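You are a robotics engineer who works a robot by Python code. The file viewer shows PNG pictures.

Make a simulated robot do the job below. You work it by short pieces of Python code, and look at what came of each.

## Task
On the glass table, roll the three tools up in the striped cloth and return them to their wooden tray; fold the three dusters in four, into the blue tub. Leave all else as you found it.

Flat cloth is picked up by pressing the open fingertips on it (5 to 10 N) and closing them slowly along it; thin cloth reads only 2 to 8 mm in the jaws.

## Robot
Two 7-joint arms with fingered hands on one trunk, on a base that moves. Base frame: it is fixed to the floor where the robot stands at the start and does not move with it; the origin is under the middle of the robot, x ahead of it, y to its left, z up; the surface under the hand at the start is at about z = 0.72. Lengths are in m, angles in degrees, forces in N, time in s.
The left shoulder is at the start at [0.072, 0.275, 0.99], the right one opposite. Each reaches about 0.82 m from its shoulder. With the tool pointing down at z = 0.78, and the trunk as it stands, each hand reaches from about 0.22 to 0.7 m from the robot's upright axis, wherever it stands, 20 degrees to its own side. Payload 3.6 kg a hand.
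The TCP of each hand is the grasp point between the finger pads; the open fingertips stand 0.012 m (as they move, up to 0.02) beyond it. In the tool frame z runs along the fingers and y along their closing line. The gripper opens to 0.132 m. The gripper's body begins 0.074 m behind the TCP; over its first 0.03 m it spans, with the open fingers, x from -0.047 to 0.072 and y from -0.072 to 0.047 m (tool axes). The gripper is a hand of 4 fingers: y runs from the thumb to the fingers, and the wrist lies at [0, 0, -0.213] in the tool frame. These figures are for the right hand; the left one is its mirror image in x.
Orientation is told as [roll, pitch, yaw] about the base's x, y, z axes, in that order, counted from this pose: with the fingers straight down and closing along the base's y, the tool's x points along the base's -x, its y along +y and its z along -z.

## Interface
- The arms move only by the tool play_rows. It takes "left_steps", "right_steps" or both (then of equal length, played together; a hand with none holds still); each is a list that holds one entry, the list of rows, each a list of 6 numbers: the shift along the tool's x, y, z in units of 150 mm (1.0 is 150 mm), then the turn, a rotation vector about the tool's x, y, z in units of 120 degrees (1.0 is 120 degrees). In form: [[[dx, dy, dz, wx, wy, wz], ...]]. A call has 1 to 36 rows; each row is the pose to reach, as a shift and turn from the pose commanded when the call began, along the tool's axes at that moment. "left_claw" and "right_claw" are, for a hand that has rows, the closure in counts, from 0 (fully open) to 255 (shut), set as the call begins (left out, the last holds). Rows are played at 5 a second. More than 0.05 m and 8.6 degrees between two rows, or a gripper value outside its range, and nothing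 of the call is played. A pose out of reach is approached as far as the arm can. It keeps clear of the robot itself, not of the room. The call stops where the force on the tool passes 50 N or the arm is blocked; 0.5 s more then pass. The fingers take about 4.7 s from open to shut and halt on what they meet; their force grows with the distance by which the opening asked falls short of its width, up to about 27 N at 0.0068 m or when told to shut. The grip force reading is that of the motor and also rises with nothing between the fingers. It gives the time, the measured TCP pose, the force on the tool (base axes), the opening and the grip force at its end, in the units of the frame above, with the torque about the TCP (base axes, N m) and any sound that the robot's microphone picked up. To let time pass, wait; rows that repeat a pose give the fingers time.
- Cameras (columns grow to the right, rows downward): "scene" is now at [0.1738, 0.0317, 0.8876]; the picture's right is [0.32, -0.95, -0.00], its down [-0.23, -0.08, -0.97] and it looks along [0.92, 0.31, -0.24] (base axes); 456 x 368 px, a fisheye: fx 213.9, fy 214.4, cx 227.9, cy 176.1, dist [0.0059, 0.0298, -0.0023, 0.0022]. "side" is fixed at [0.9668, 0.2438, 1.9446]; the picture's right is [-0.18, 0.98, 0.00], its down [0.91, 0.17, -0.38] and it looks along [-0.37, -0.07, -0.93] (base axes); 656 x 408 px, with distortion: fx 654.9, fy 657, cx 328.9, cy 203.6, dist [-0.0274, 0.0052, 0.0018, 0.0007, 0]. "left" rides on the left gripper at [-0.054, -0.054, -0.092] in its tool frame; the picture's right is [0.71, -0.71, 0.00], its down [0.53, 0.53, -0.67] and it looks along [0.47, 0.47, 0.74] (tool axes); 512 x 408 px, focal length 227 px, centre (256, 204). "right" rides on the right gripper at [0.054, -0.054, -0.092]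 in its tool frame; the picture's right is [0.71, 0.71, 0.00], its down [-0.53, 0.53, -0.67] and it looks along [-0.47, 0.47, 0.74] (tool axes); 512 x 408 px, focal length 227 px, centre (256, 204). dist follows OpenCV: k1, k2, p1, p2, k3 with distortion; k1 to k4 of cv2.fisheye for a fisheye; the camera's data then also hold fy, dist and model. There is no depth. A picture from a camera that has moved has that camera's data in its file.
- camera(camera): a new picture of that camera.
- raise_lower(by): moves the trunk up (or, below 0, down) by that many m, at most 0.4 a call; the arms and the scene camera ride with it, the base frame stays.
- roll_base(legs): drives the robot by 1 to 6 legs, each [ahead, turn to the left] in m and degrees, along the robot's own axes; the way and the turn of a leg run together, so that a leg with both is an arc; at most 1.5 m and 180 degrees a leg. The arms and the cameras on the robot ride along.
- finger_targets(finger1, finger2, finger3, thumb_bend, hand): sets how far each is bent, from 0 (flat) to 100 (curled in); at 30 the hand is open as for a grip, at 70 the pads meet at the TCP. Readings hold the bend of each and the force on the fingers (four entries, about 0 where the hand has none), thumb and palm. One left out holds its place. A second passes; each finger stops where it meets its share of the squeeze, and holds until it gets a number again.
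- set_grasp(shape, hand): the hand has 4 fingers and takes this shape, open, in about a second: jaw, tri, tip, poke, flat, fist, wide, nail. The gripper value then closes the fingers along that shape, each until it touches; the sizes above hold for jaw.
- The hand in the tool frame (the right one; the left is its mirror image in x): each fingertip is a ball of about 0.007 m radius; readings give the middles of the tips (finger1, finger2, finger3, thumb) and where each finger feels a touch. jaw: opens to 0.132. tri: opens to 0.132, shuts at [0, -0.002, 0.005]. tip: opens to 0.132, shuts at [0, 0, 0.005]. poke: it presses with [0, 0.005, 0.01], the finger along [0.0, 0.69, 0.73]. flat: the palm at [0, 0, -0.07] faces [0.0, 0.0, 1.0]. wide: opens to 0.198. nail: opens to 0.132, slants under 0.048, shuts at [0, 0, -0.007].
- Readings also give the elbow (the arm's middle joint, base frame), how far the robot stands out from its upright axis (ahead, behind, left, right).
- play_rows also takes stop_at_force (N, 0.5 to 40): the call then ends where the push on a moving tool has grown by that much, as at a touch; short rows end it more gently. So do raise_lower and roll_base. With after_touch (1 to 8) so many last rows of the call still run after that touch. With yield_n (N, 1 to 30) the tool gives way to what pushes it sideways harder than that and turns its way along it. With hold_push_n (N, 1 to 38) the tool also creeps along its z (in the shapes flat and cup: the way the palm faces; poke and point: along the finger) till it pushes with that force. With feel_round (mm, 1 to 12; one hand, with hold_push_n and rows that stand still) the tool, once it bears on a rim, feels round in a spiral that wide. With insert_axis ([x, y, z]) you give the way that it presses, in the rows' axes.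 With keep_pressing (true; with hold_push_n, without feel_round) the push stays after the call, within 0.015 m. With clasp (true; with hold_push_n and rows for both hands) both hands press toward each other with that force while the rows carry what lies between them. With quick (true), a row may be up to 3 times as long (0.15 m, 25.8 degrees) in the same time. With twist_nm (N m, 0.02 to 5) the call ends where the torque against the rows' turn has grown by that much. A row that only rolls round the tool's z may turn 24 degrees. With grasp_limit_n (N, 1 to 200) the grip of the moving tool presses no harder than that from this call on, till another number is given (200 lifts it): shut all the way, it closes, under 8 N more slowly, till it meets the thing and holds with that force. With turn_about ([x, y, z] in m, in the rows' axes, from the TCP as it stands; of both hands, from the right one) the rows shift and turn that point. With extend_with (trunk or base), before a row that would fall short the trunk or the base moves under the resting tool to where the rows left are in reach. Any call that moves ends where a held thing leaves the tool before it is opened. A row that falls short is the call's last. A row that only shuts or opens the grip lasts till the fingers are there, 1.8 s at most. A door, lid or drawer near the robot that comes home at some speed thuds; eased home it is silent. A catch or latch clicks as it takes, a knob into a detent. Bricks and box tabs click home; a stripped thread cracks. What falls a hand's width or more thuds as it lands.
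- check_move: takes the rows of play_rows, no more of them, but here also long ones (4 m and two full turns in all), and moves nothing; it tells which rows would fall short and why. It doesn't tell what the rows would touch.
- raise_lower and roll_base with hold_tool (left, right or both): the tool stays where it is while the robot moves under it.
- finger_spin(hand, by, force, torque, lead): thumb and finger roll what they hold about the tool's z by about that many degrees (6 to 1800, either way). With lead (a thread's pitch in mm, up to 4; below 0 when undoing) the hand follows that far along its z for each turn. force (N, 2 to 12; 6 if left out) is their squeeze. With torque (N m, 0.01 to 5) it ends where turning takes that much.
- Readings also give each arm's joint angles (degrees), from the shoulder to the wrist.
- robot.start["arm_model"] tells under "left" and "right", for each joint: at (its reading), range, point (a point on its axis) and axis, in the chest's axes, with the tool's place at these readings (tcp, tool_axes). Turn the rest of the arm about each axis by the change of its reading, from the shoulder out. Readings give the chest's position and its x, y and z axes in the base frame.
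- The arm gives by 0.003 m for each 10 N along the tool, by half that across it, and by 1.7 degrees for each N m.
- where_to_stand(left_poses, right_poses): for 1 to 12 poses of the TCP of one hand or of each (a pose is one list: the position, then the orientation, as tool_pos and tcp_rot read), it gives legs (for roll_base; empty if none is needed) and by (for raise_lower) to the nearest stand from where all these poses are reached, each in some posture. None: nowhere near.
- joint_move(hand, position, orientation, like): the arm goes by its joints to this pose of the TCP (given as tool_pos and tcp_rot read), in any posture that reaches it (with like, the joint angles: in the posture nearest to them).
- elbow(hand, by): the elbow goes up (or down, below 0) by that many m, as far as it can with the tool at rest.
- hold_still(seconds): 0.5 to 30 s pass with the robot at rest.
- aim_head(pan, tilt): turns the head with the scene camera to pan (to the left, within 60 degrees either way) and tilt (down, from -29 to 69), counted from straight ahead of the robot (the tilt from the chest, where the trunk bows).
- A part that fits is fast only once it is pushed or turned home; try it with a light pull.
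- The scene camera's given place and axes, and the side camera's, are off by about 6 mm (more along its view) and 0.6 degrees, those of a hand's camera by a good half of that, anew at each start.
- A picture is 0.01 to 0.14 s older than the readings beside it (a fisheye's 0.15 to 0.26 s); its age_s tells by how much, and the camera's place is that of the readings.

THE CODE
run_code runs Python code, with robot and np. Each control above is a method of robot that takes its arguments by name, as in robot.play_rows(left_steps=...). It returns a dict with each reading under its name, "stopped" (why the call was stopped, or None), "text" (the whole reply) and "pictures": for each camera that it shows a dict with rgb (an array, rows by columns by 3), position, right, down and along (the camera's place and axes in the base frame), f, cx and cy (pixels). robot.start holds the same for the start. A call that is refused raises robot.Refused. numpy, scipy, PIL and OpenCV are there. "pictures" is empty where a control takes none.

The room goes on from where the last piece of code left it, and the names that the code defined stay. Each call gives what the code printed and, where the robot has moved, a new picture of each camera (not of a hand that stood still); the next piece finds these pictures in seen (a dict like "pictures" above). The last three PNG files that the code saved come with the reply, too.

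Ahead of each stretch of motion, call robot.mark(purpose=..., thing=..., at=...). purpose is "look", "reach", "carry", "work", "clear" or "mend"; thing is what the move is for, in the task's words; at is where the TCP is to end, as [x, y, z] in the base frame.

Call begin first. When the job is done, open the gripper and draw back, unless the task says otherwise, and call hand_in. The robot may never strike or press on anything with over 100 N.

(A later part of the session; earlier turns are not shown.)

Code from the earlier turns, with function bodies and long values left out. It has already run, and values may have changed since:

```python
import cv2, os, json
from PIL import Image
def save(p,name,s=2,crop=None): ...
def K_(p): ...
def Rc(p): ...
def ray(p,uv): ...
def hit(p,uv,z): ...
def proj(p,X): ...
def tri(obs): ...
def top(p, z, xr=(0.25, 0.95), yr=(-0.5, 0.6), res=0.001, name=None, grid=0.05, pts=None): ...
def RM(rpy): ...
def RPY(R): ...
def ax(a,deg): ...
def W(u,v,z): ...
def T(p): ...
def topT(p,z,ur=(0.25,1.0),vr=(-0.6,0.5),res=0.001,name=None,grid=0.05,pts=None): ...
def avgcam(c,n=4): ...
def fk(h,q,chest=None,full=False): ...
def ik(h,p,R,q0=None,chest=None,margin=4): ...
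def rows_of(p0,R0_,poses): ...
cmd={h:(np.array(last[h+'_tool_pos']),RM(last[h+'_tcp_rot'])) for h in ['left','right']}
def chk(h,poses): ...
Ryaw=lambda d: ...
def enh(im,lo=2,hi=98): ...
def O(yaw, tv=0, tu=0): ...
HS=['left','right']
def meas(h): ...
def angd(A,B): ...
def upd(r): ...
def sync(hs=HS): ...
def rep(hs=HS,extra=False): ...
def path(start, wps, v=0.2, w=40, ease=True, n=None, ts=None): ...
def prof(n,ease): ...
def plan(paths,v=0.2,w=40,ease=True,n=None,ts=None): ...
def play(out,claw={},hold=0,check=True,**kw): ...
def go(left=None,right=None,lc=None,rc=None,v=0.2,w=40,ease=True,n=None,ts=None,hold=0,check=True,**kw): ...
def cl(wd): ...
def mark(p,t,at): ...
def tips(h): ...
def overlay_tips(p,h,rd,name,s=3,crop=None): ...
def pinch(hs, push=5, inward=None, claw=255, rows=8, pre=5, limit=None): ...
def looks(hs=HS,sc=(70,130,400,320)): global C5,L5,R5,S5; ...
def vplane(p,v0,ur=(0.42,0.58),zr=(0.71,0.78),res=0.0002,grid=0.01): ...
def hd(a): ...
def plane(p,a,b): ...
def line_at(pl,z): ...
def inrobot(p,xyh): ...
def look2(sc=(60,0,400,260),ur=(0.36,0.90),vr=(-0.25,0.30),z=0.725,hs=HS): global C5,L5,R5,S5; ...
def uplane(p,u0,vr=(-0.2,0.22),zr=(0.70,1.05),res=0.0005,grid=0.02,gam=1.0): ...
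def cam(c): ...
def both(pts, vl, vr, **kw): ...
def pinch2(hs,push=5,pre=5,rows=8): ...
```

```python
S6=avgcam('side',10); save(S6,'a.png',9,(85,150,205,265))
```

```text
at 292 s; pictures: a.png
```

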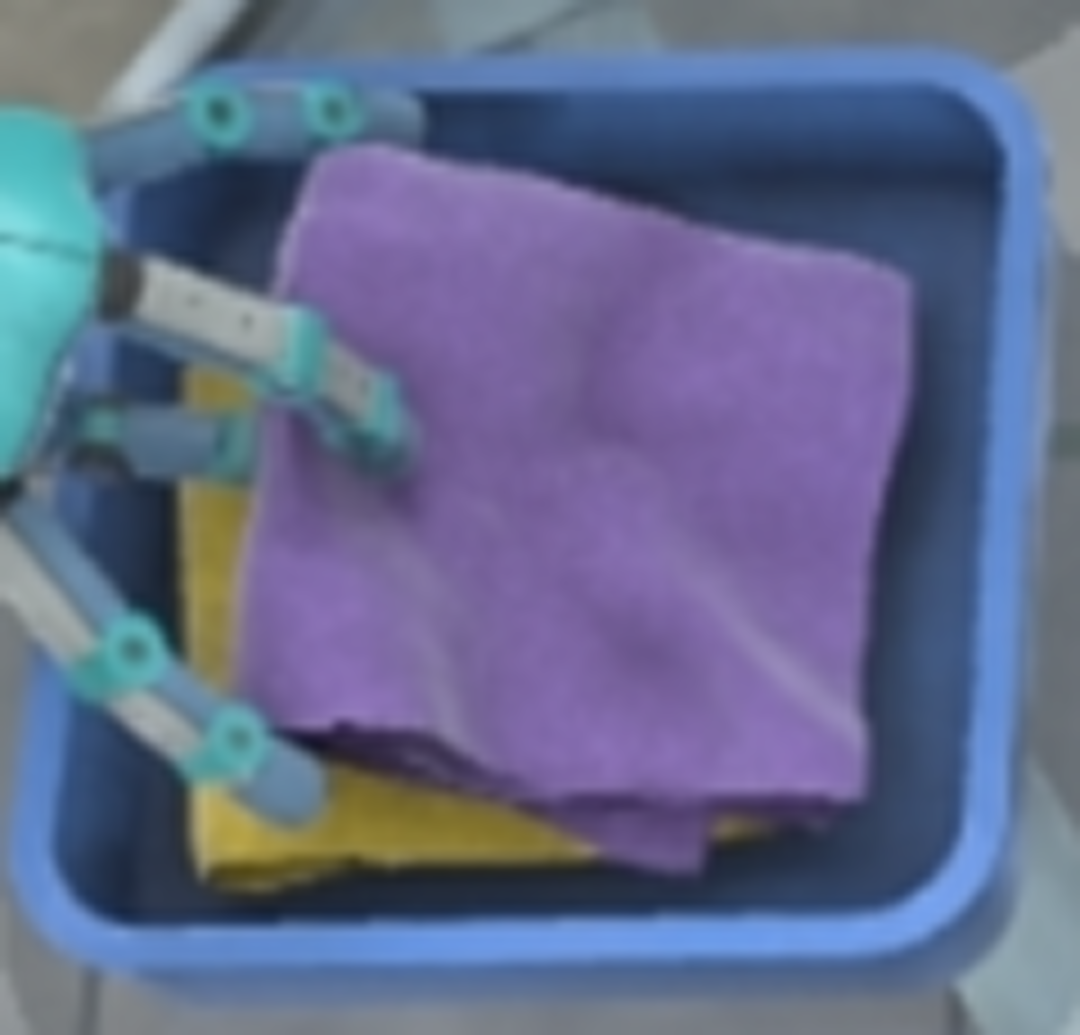

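```python
mark('carry','purple duster',W(0.514,-0.347,0.802))
go(right=[(W(0.514,-0.347,0.803),O(0,0,-43))],v=0.04)
S6=avgcam('side',6); save(S6,'a.png',7,(85,150,205,265)); rep(['right'])
```

```text
t 292.5 stopped None
  right uvz [ 0.513  -0.3469  0.8006] rot [42.8, 0.2, 10.0] F [-0.3 -0.6  0.4] w 0.0 gf 10.1 ff [0.0, 0.0, 0.1, 0.0, 0.0, 0.1]
at 293 s; pictures: scene, right, side, a.png
```

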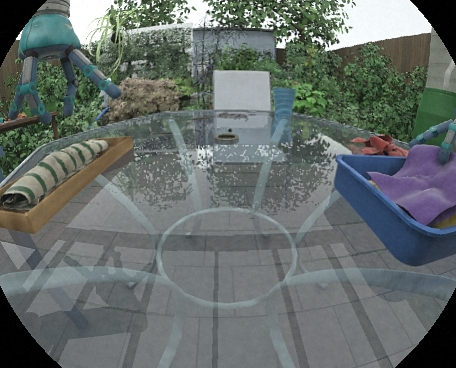

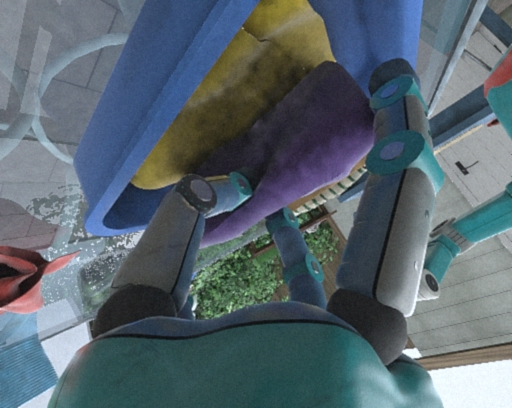

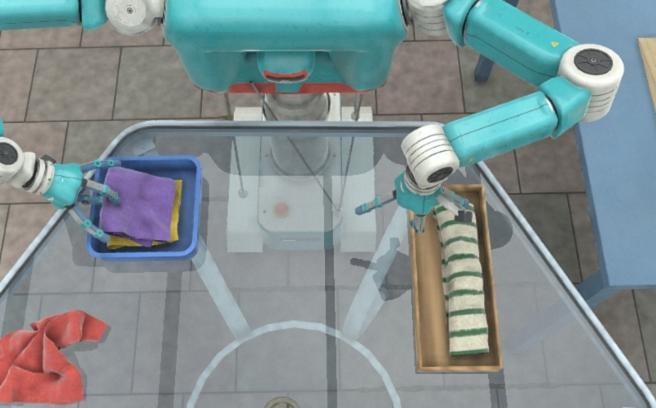

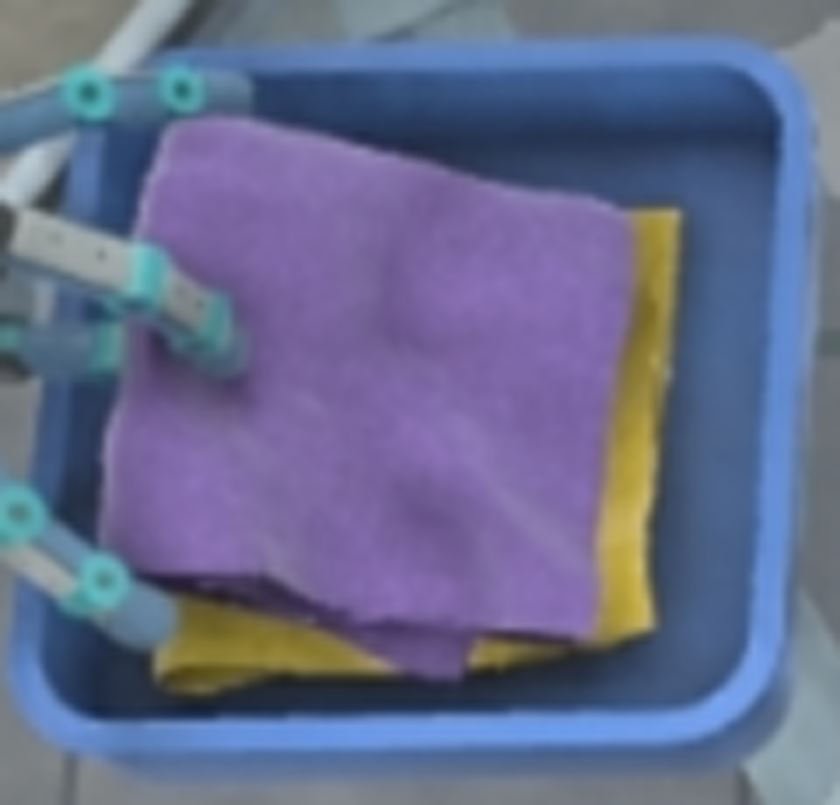

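```python
mark('clear','purple duster',W(0.56,-0.36,0.87))
go(right=[(W(0.515,-0.334,0.798),O(0,0,-42))],v=0.04)
p,R=cmd['right']
go(right=[(p,R)],rc=cl(0.036),n=3)
go(right=[(W(0.515,-0.354,0.819),O(0,0,-40)),(W(0.55,-0.365,0.87),O(-8,-5,-25))],v=0.09)
rep(['right'],True); look2(sc=(290,80,456,270),ur=(0.36,0.66),vr=(-0.48,-0.12),hs=['right'])
S6=avgcam('side',8); save(S6,'c.png',7,(85,150,205,265))
```

```text
t 296.3 stopped None
  right uvz [ 0.5492 -0.3651  0.8678] rot [25.2, -1.4, 2.8] F [-0.3 -0.5  0.2] w 0.0362 gf 0.1 ff [0.0, 0.1, 0.0, 0.0, 0.0, 0.0]
    tips [[0.0973, 0.0, -0.0094], [0.0001, 0.0249, 0.0066], [-0.0973, 0.0005, -0.0088], [0.0007, -0.0255, 0.0056]] bend [4.0, 59.0, 4.0, 59.0] q [65.1, 100.5, -49.3, 114.7, 123.2, -72.5, -51.9]
at 296 s; pictures: scene, right, side, a.png, b.png, c.png
```

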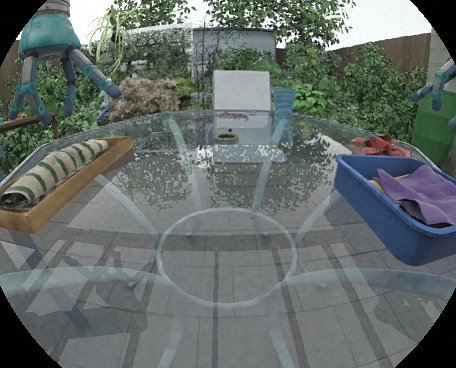

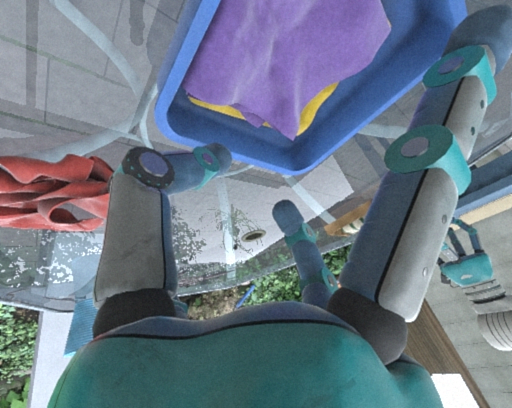

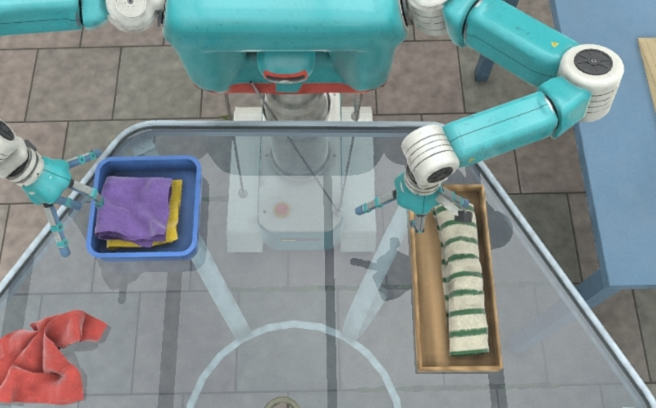

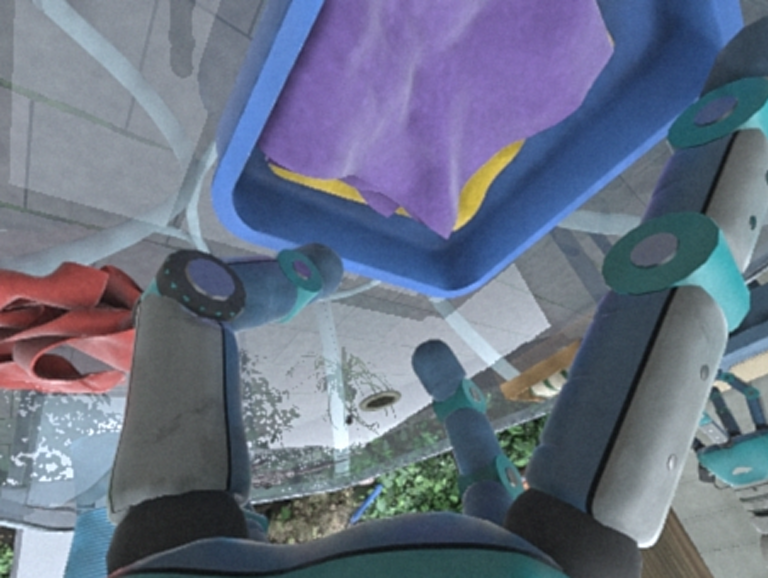

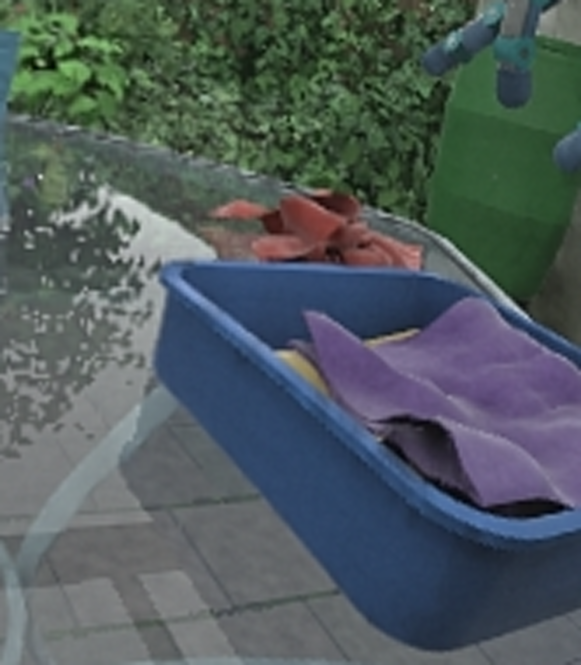

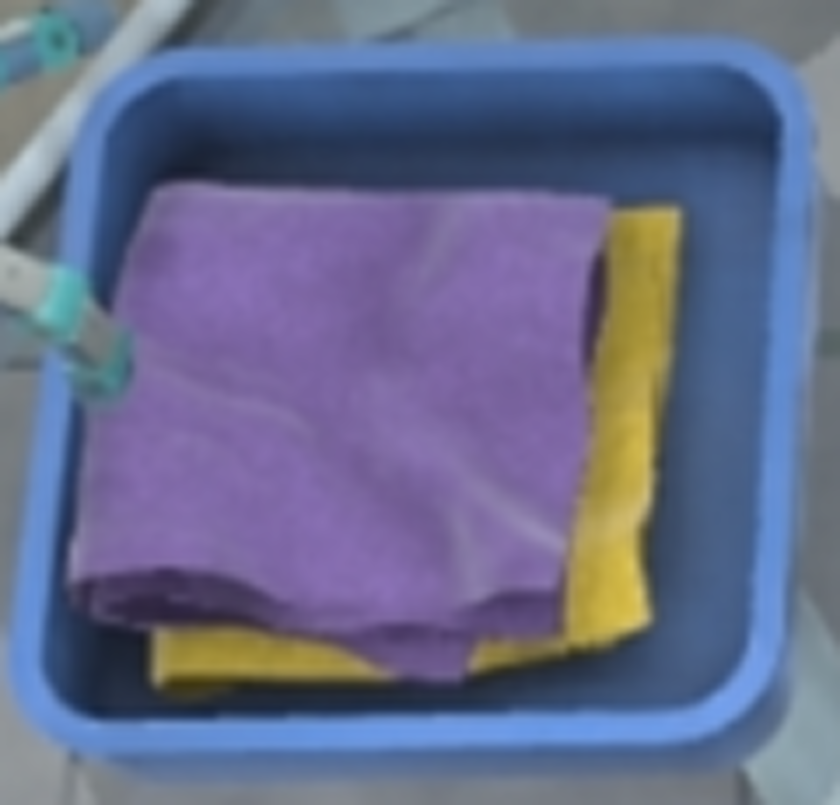

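```python
mark('reach','red duster',W(0.745,-0.385,0.74))
go(right=[(W(0.65,-0.375,0.865),O(-40,-3,-10)),(W(0.742,-0.385,0.815),O(-72,0,0))],rc=cl(0.038),v=0.18,w=45)
rep(['right'],True); print(tips('right'))
R6=avgcam('right',6); save(R6,'a.png',2.4)
topT(R6,0.725,ur=(0.68,0.98),vr=(-0.64,-0.30),res=0.0004,name='b.png',grid=0.02)
C6=avgcam('scene',6); save(C6,'c.png',10,(330,110,440,175))
```

```text
t 299.0 stopped None
  right uvz [ 0.7403 -0.3849  0.8129] rot [-0.1, -0.2, -61.9] F [-0.3 -0.4  0.5] w 0.0378 gf 0.0 ff [0.0, 0.1, 0.0, 0.1, 0.1, 0.0]
    tips [[0.0973, 0.0, -0.0094], [-0.0003, 0.0269, 0.0054], [-0.0973, 0.0005, -0.0088], [-0.0001, -0.0256, 0.0051]] bend [4.0, 58.0, 4.0, 58.0] q [86.1, 58.2, -64.9, 63.0, 89.8, -95.1, 5.5]
[[ 0.71071088 -0.29212908  0.82196029]
 [ 0.76600203 -0.37698702  0.80745414]
 [ 0.77035133 -0.47736617  0.8220387 ]
 [ 0.71592666 -0.39275674  0.80784507]]
at 299 s; pictures: scene, right, side, a.png, b.png, c.png
```

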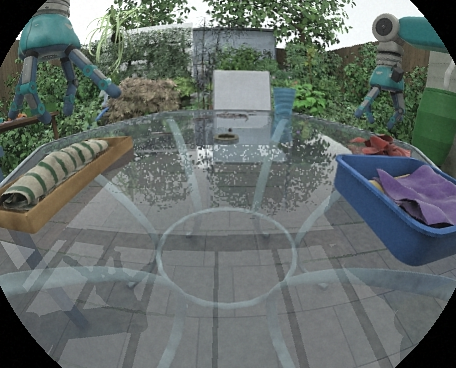

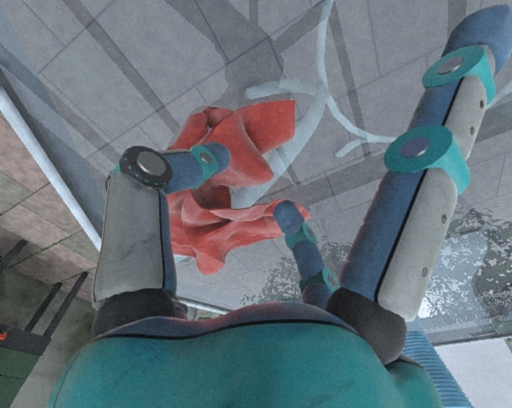

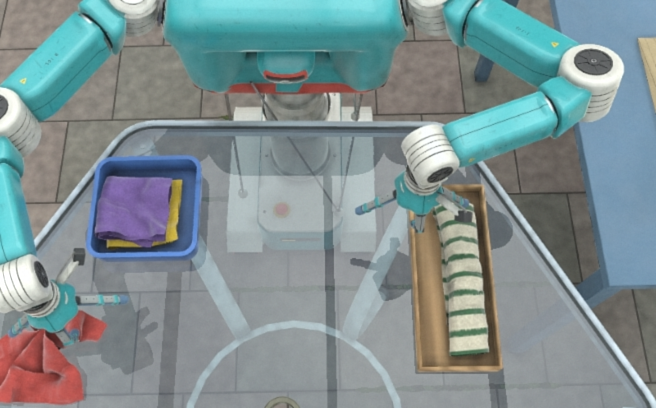

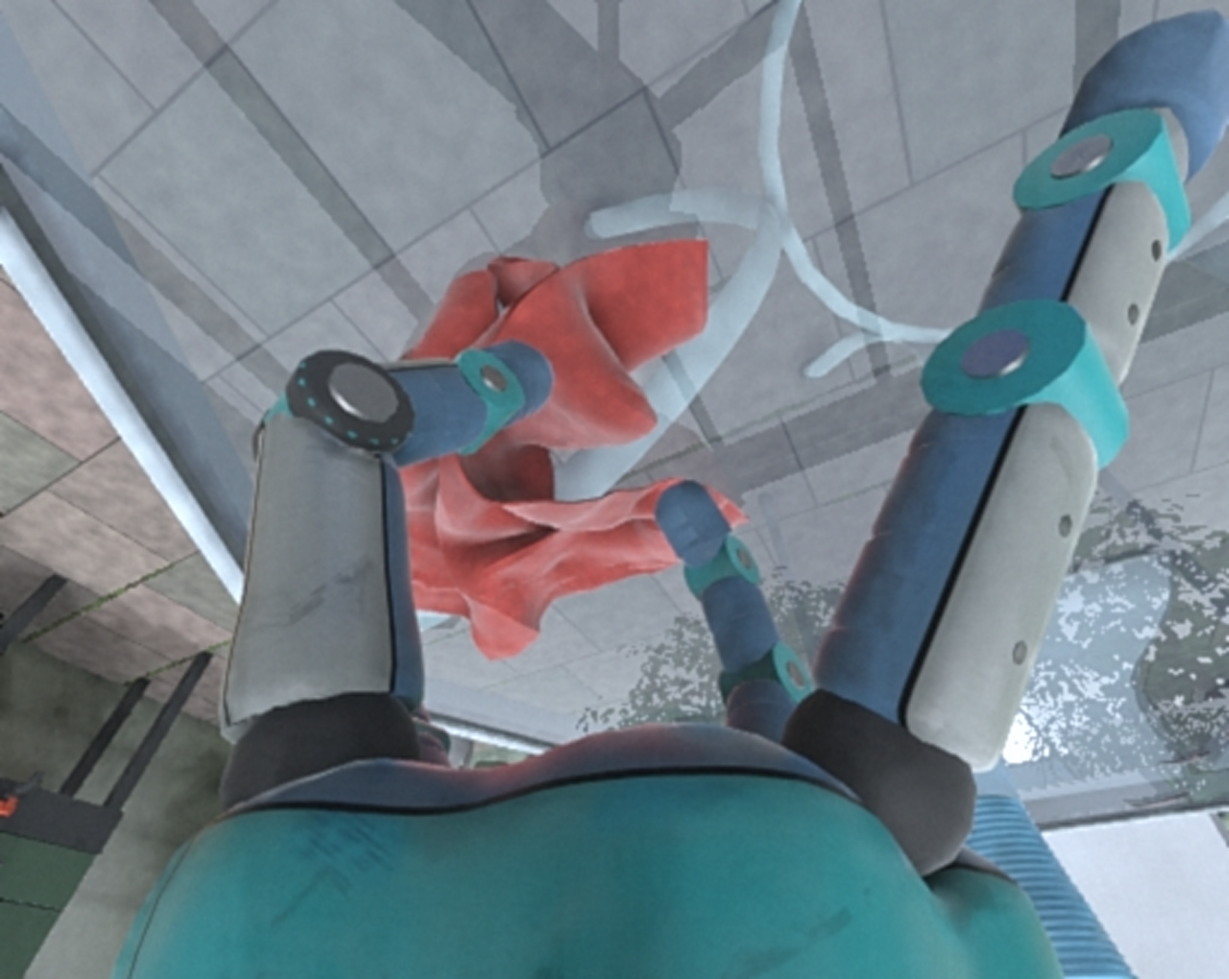

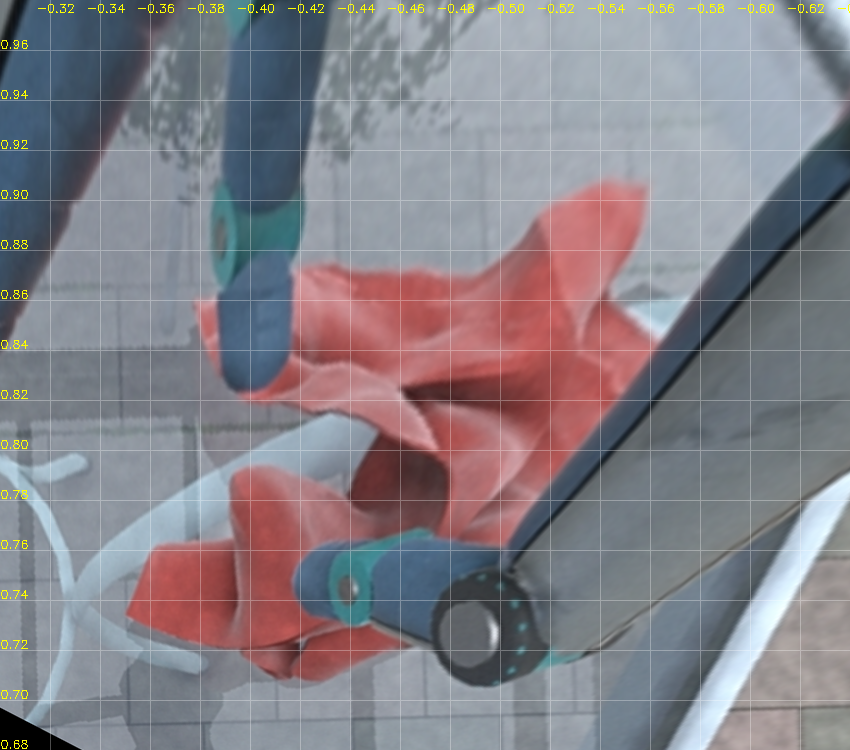

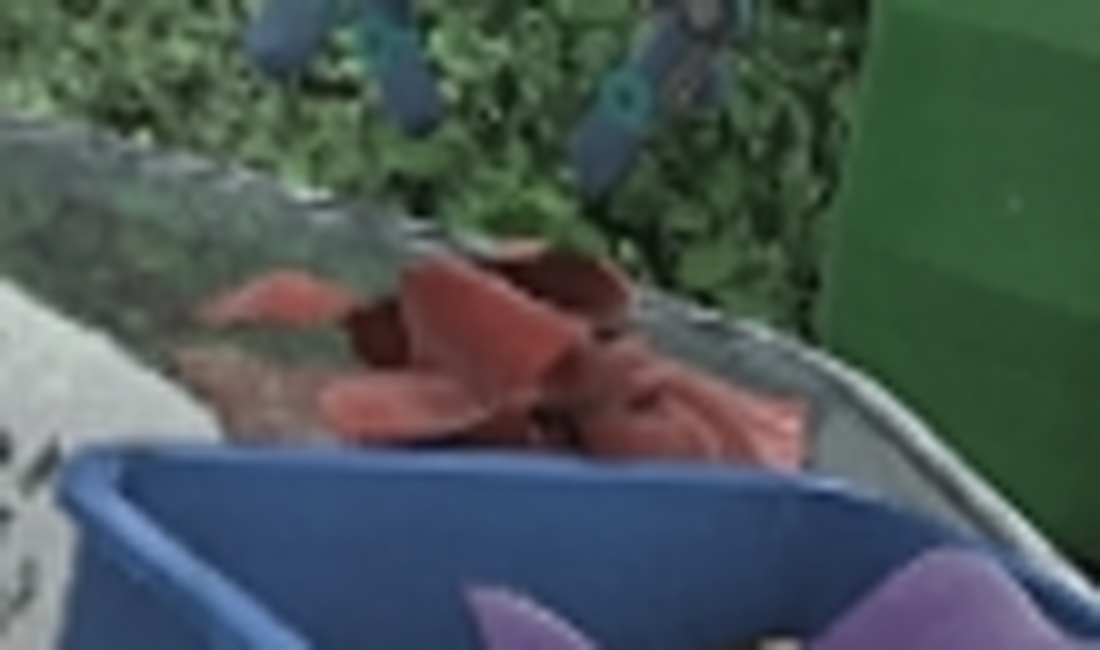

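```python
S6=avgcam('side',8); save(S6,'a.png',8,(0,290,130,408))
def corr(p,d):
    q=dict(p); q['position']=np.array(p['position'])+W(*d)-W(0,0,0); return q
Sr=corr(S6,(-0.006,-0.003,0))
for nm,o in [('tip',[(R6,(708/2.4,240/2.4)),(Sr,(107.5,325))]),('kink',[(R6,(705/2.4,330/2.4)),(Sr,(99,341))])]:
    X,e=tri(o); print(nm,np.round(T(X),4),e)
save(R6,'b.png',8,(180,85,320,200))
```

```text
tip [ 0.7348 -0.3513  0.7276] [np.float64(0.0018), np.float64(0.0018)]
kink [ 0.764  -0.3637  0.7243] [np.float64(0.0025), np.float64(0.0025)]
at 299 s; pictures: a.png, b.png
```

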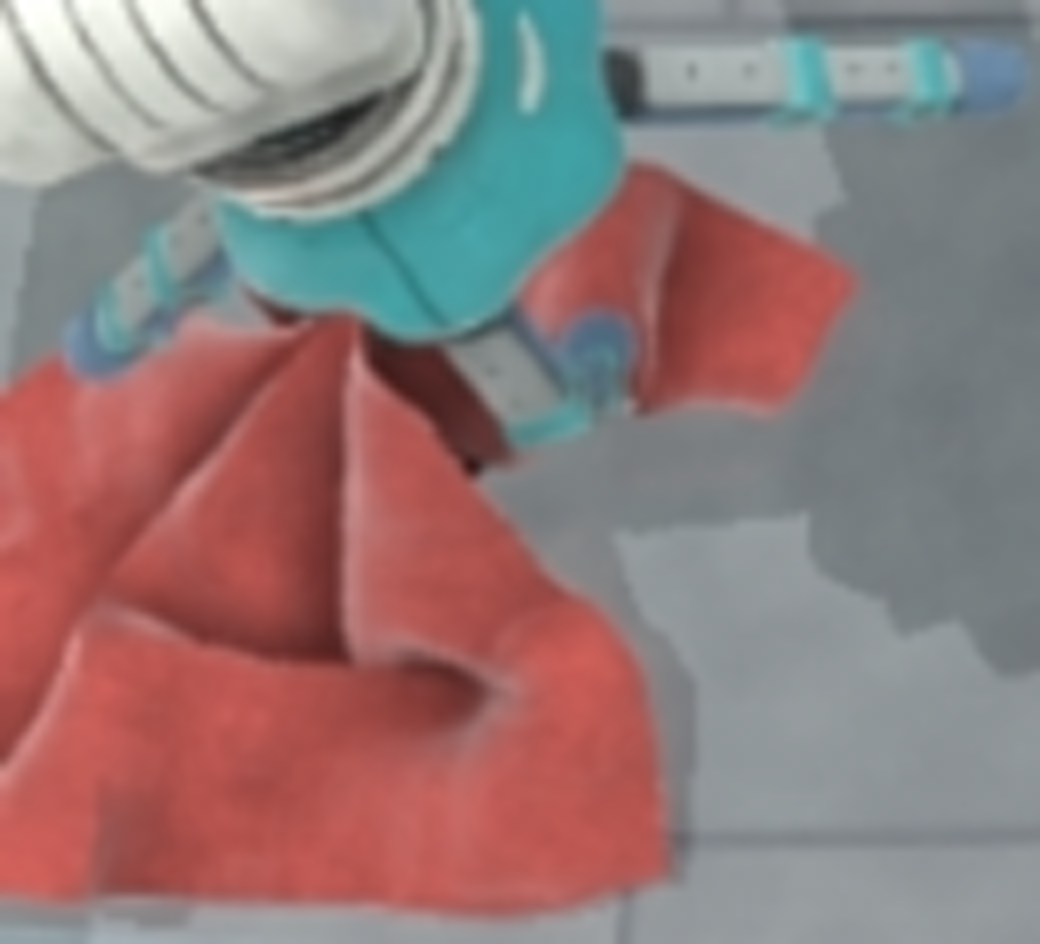

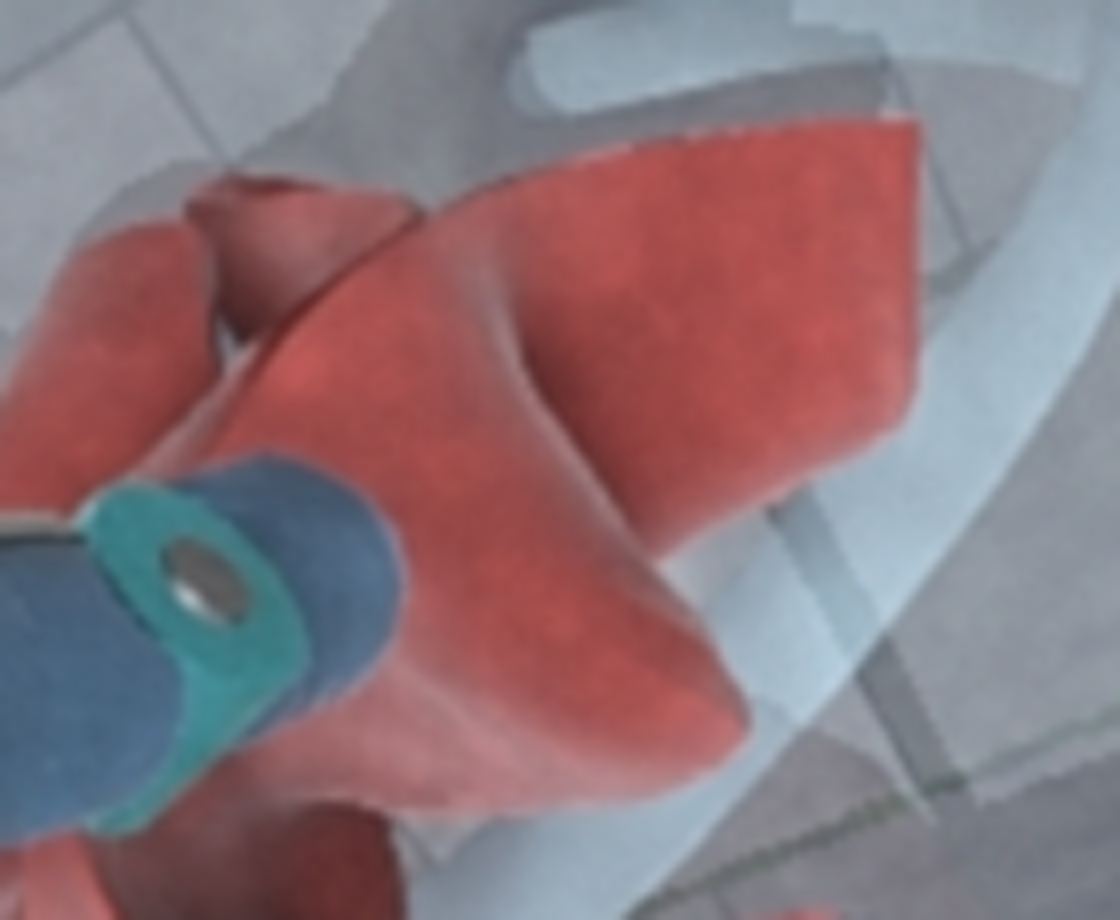

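```python
mark('reach','red duster',W(0.744,-0.375,0.732))
go(right=[(W(0.744,-0.374,0.775),O(-84)),(W(0.744,-0.375,0.737),O(-86))],rc=cl(0.054),v=0.08)
pinch2(['right'],push=4,pre=4,rows=5)
look2(sc=(300,60,456,200),ur=(0.6,0.9),vr=(-0.6,-0.25),hs=['right'])
```

```text
t 302.1 stopped None
  right uvz [ 0.743  -0.3765  0.7302] rot [0.0, -0.5, -75.8] F [ 0.1 -0.7  2.3] w 0.054 gf 0.0 ff [0.1, 1.6, 0.0, 0.0, 0.2, 0.1]
t 306.0 stopped None
  right uvz [ 0.7428 -0.3758  0.7332] rot [-0.1, -0.5, -75.8] F [ 0.5 -0.6  4.1] w 0.0 gf 10.1 ff [0.0, 0.1, 0.0, 0.0, 0.0, 0.0]
    tips [[0.0799, -0.0006, 0.0018], [0.0, 0.0022, 0.008], [-0.0814, 0.0003, 0.0017], [0.0008, -0.0077, 0.0086]] bend [23.0, 69.0, 20.0, 70.0] q [79.9, 54.6, -67.4, 62.2, 87.4, -86.9, 20.2]
at 306 s; pictures: scene, right, side, a.png, b.png, c.png
```

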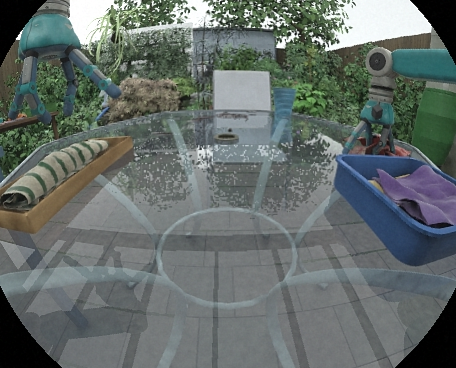

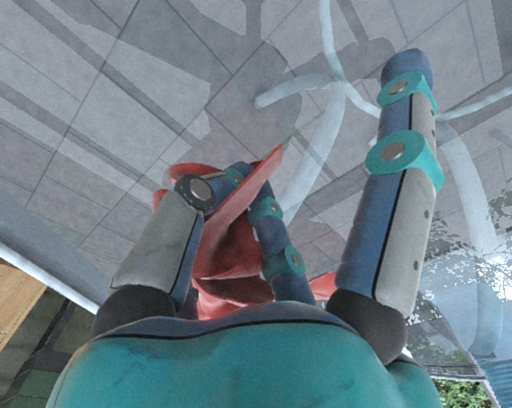

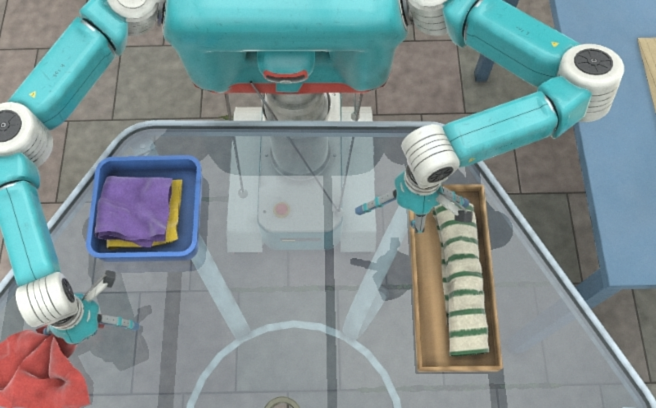

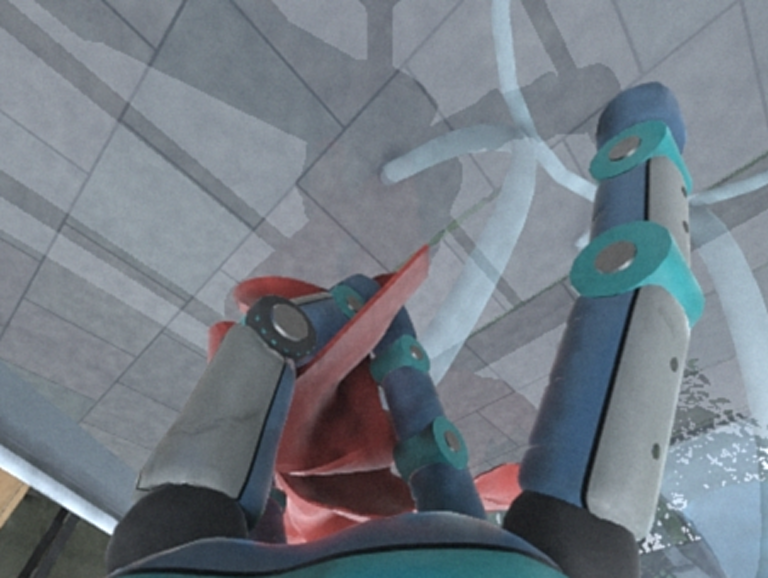

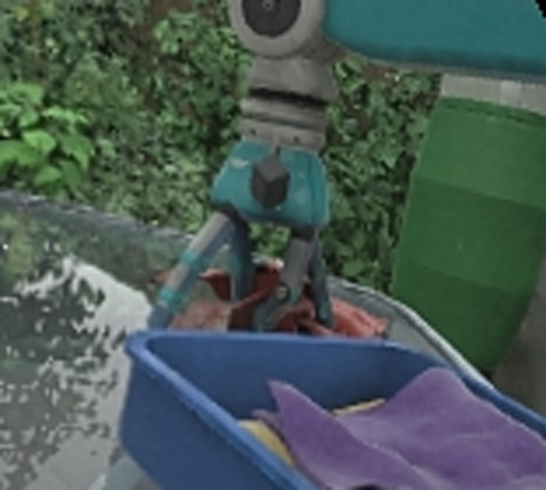

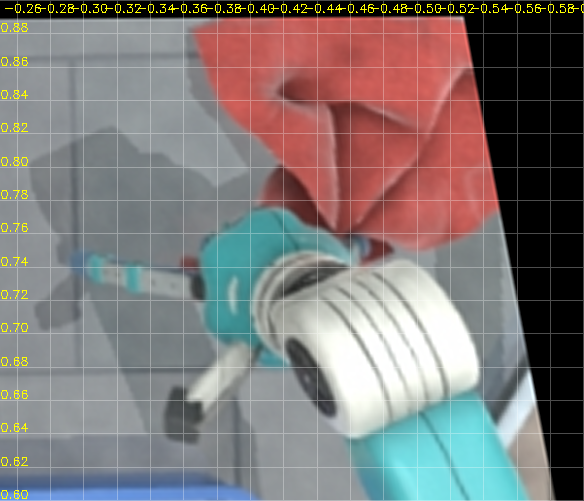

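```python
mark('carry','red duster',W(0.52,0.03,0.747))
go(right=[(W(0.744,-0.362,0.746),O(-86)),(W(0.738,-0.22,0.748),O(-82)),(W(0.71,-0.08,0.748),O(-72)),(W(0.645,0.01,0.748),O(-58)),(W(0.53,0.035,0.748),O(-42))],v=0.13,w=30)
rep(['right'],True); look2(sc=(100,60,400,260),ur=(0.40,0.89),vr=(-0.3,0.25),hs=HS)
```

```text
t 310.8 stopped None
  right uvz [0.5295 0.0343 0.7478] rot [0.2, 0.2, -31.6] F [-0.1 -0.1  0.2] w 0.0 gf 9.8 ff [0.1, 0.0, 0.1, 0.1, 0.0, 0.1]
    tips [[0.0768, 0.0006, 0.0045], [0.0, 0.0022, 0.008], [-0.0796, 0.0008, 0.0019], [0.0, -0.0069, 0.007]] bend [26.0, 69.0, 21.0, 70.0] q [92.2, 16.6, -71.5, 92.0, 84.1, -91.4, 45.3]
at 311 s; pictures: scene, right, side, a.png, b.png, c.png
```

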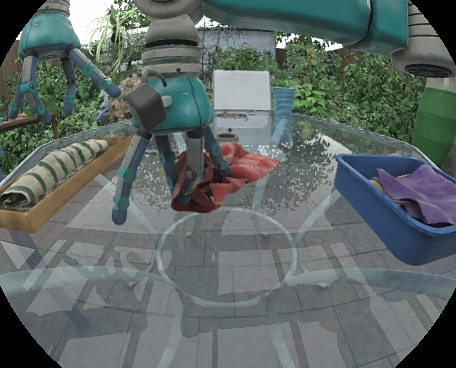

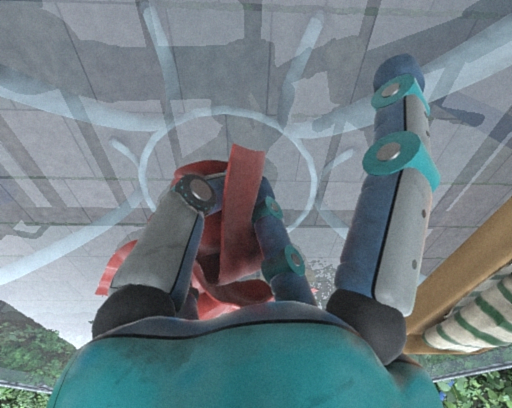

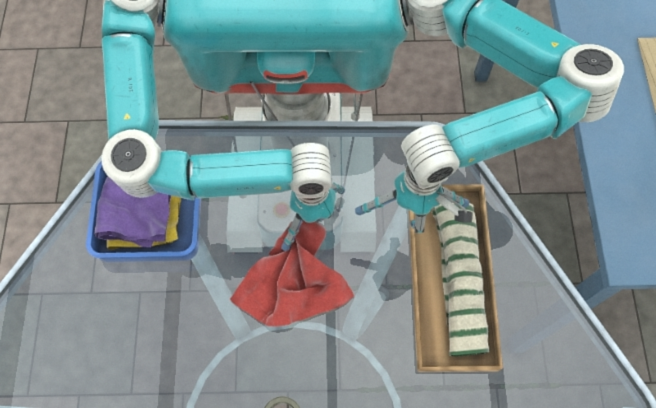

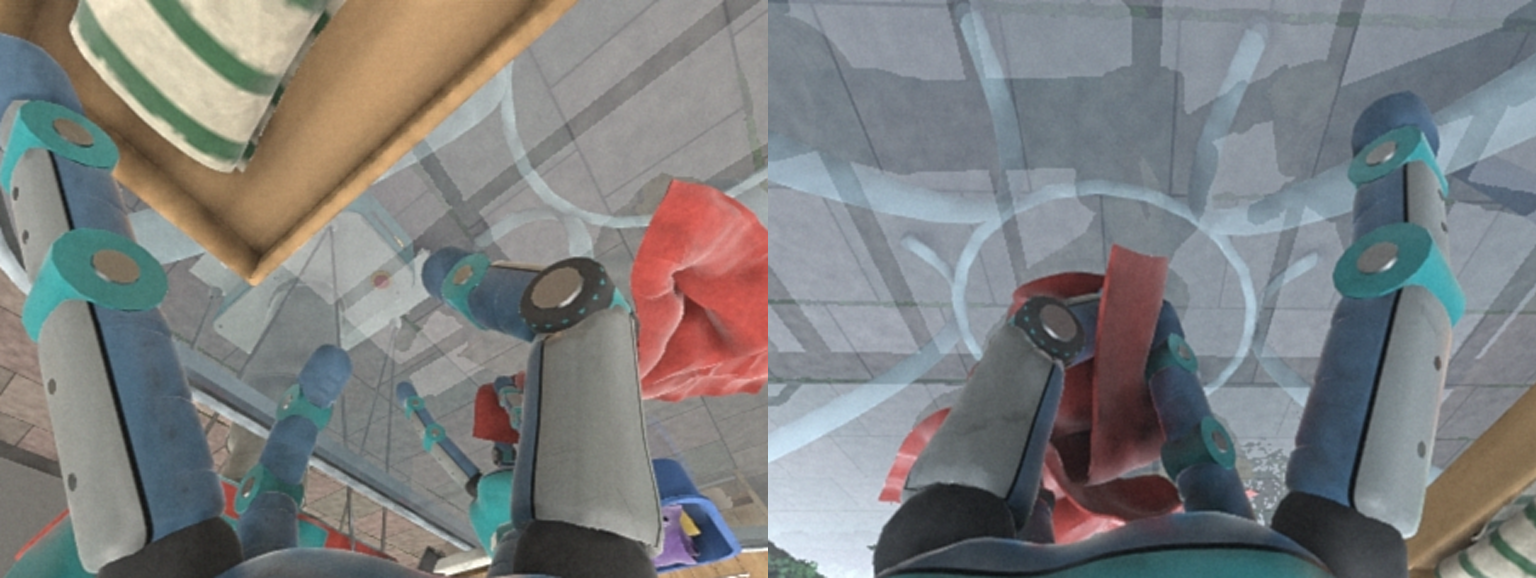

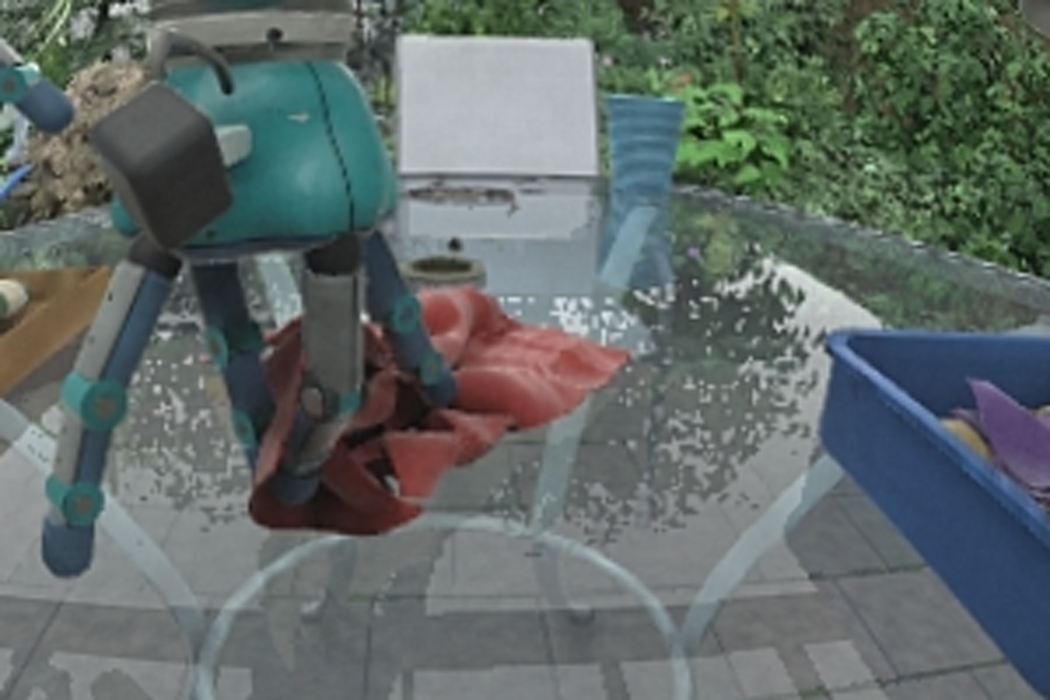

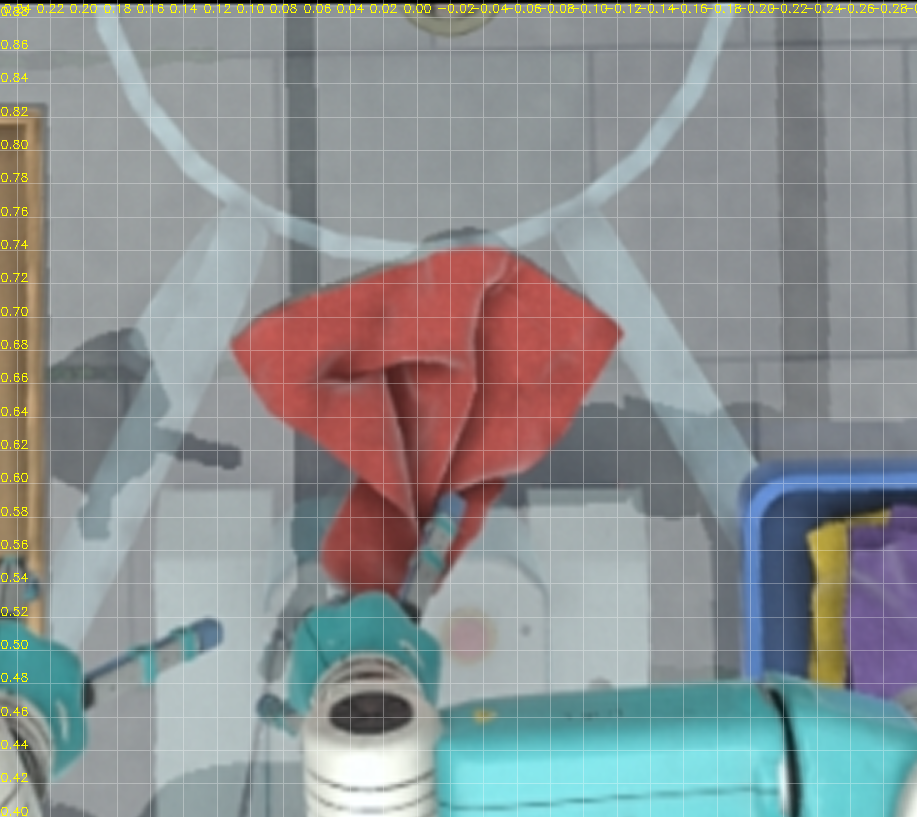

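```python
mark('clear','red duster',W(0.53,0.03,0.80))
p,R=cmd['right']
go(right=[(p,R)],rc=cl(0.039),n=3)
mark('reach','red duster',W(0.678,-0.09,0.738))
go(right=[(W(0.528,0.034,0.795),O(-42)),(W(0.59,-0.03,0.825),O(-62)),(W(0.674,-0.098,0.795),O(-87))],left=[(W(0.575,0.21,0.857),O(-268)),(W(0.63,0.15,0.835),O(-282)),(W(0.678,0.090,0.795),O(-291))],lc=cl(0.039),ts=[0.6,0.7,0.9])
rep(HS); print(tips('left'),tips('right'))
L6=avgcam('left',6); R6=avgcam('right',6)
Image.fromarray(np.hstack([cv2.resize(p['rgb'][0:340,30:482],None,fx=1.7,fy=1.7,interpolation=cv2.INTER_CUBIC) for p in (L6,R6)])).save('a.png')
topT(L6,0.724,ur=(0.58,0.78),vr=(-0.04,0.16),res=0.0003,name='b.png',grid=0.02)
topT(R6,0.722,ur=(0.58,0.78),vr=(-0.17,0.03),res=0.0003,name='c.png',grid=0.02)
```

```text
t 315.4 stopped None
  left uvz [0.6877 0.0935 0.794 ] rot [-0.1, 0.1, 84.3] F [26.9 -1.2 -0.5] w 0.0394 gf 0.1 ff [0.1, 0.0, 0.0, 0.1, 0.0, 0.1]
  right uvz [ 0.6645 -0.0957  0.7927] rot [-0.5, 0.3, -71.2] F [-27.4   0.3   0.7] w 0.0397 gf 0.0 ff [0.0, 0.1, 0.0, 0.1, 0.0, 0.1]
[[0.71322009 0.18095382 0.79974151]
 [0.66303223 0.10112142 0.78885411]
 [0.66261084 0.00561081 0.79956003]
 [0.71222189 0.08619551 0.78914504]] [[ 0.64959689  0.00277191  0.80602573]
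 [ 0.69042704 -0.0926934   0.7877683 ]
 [ 0.67888552 -0.19100569  0.80119357]
 [ 0.63823723 -0.09999876  0.78833027]]
at 315 s; pictures: scene, right, left, side, a.png, b.png, c.png
```

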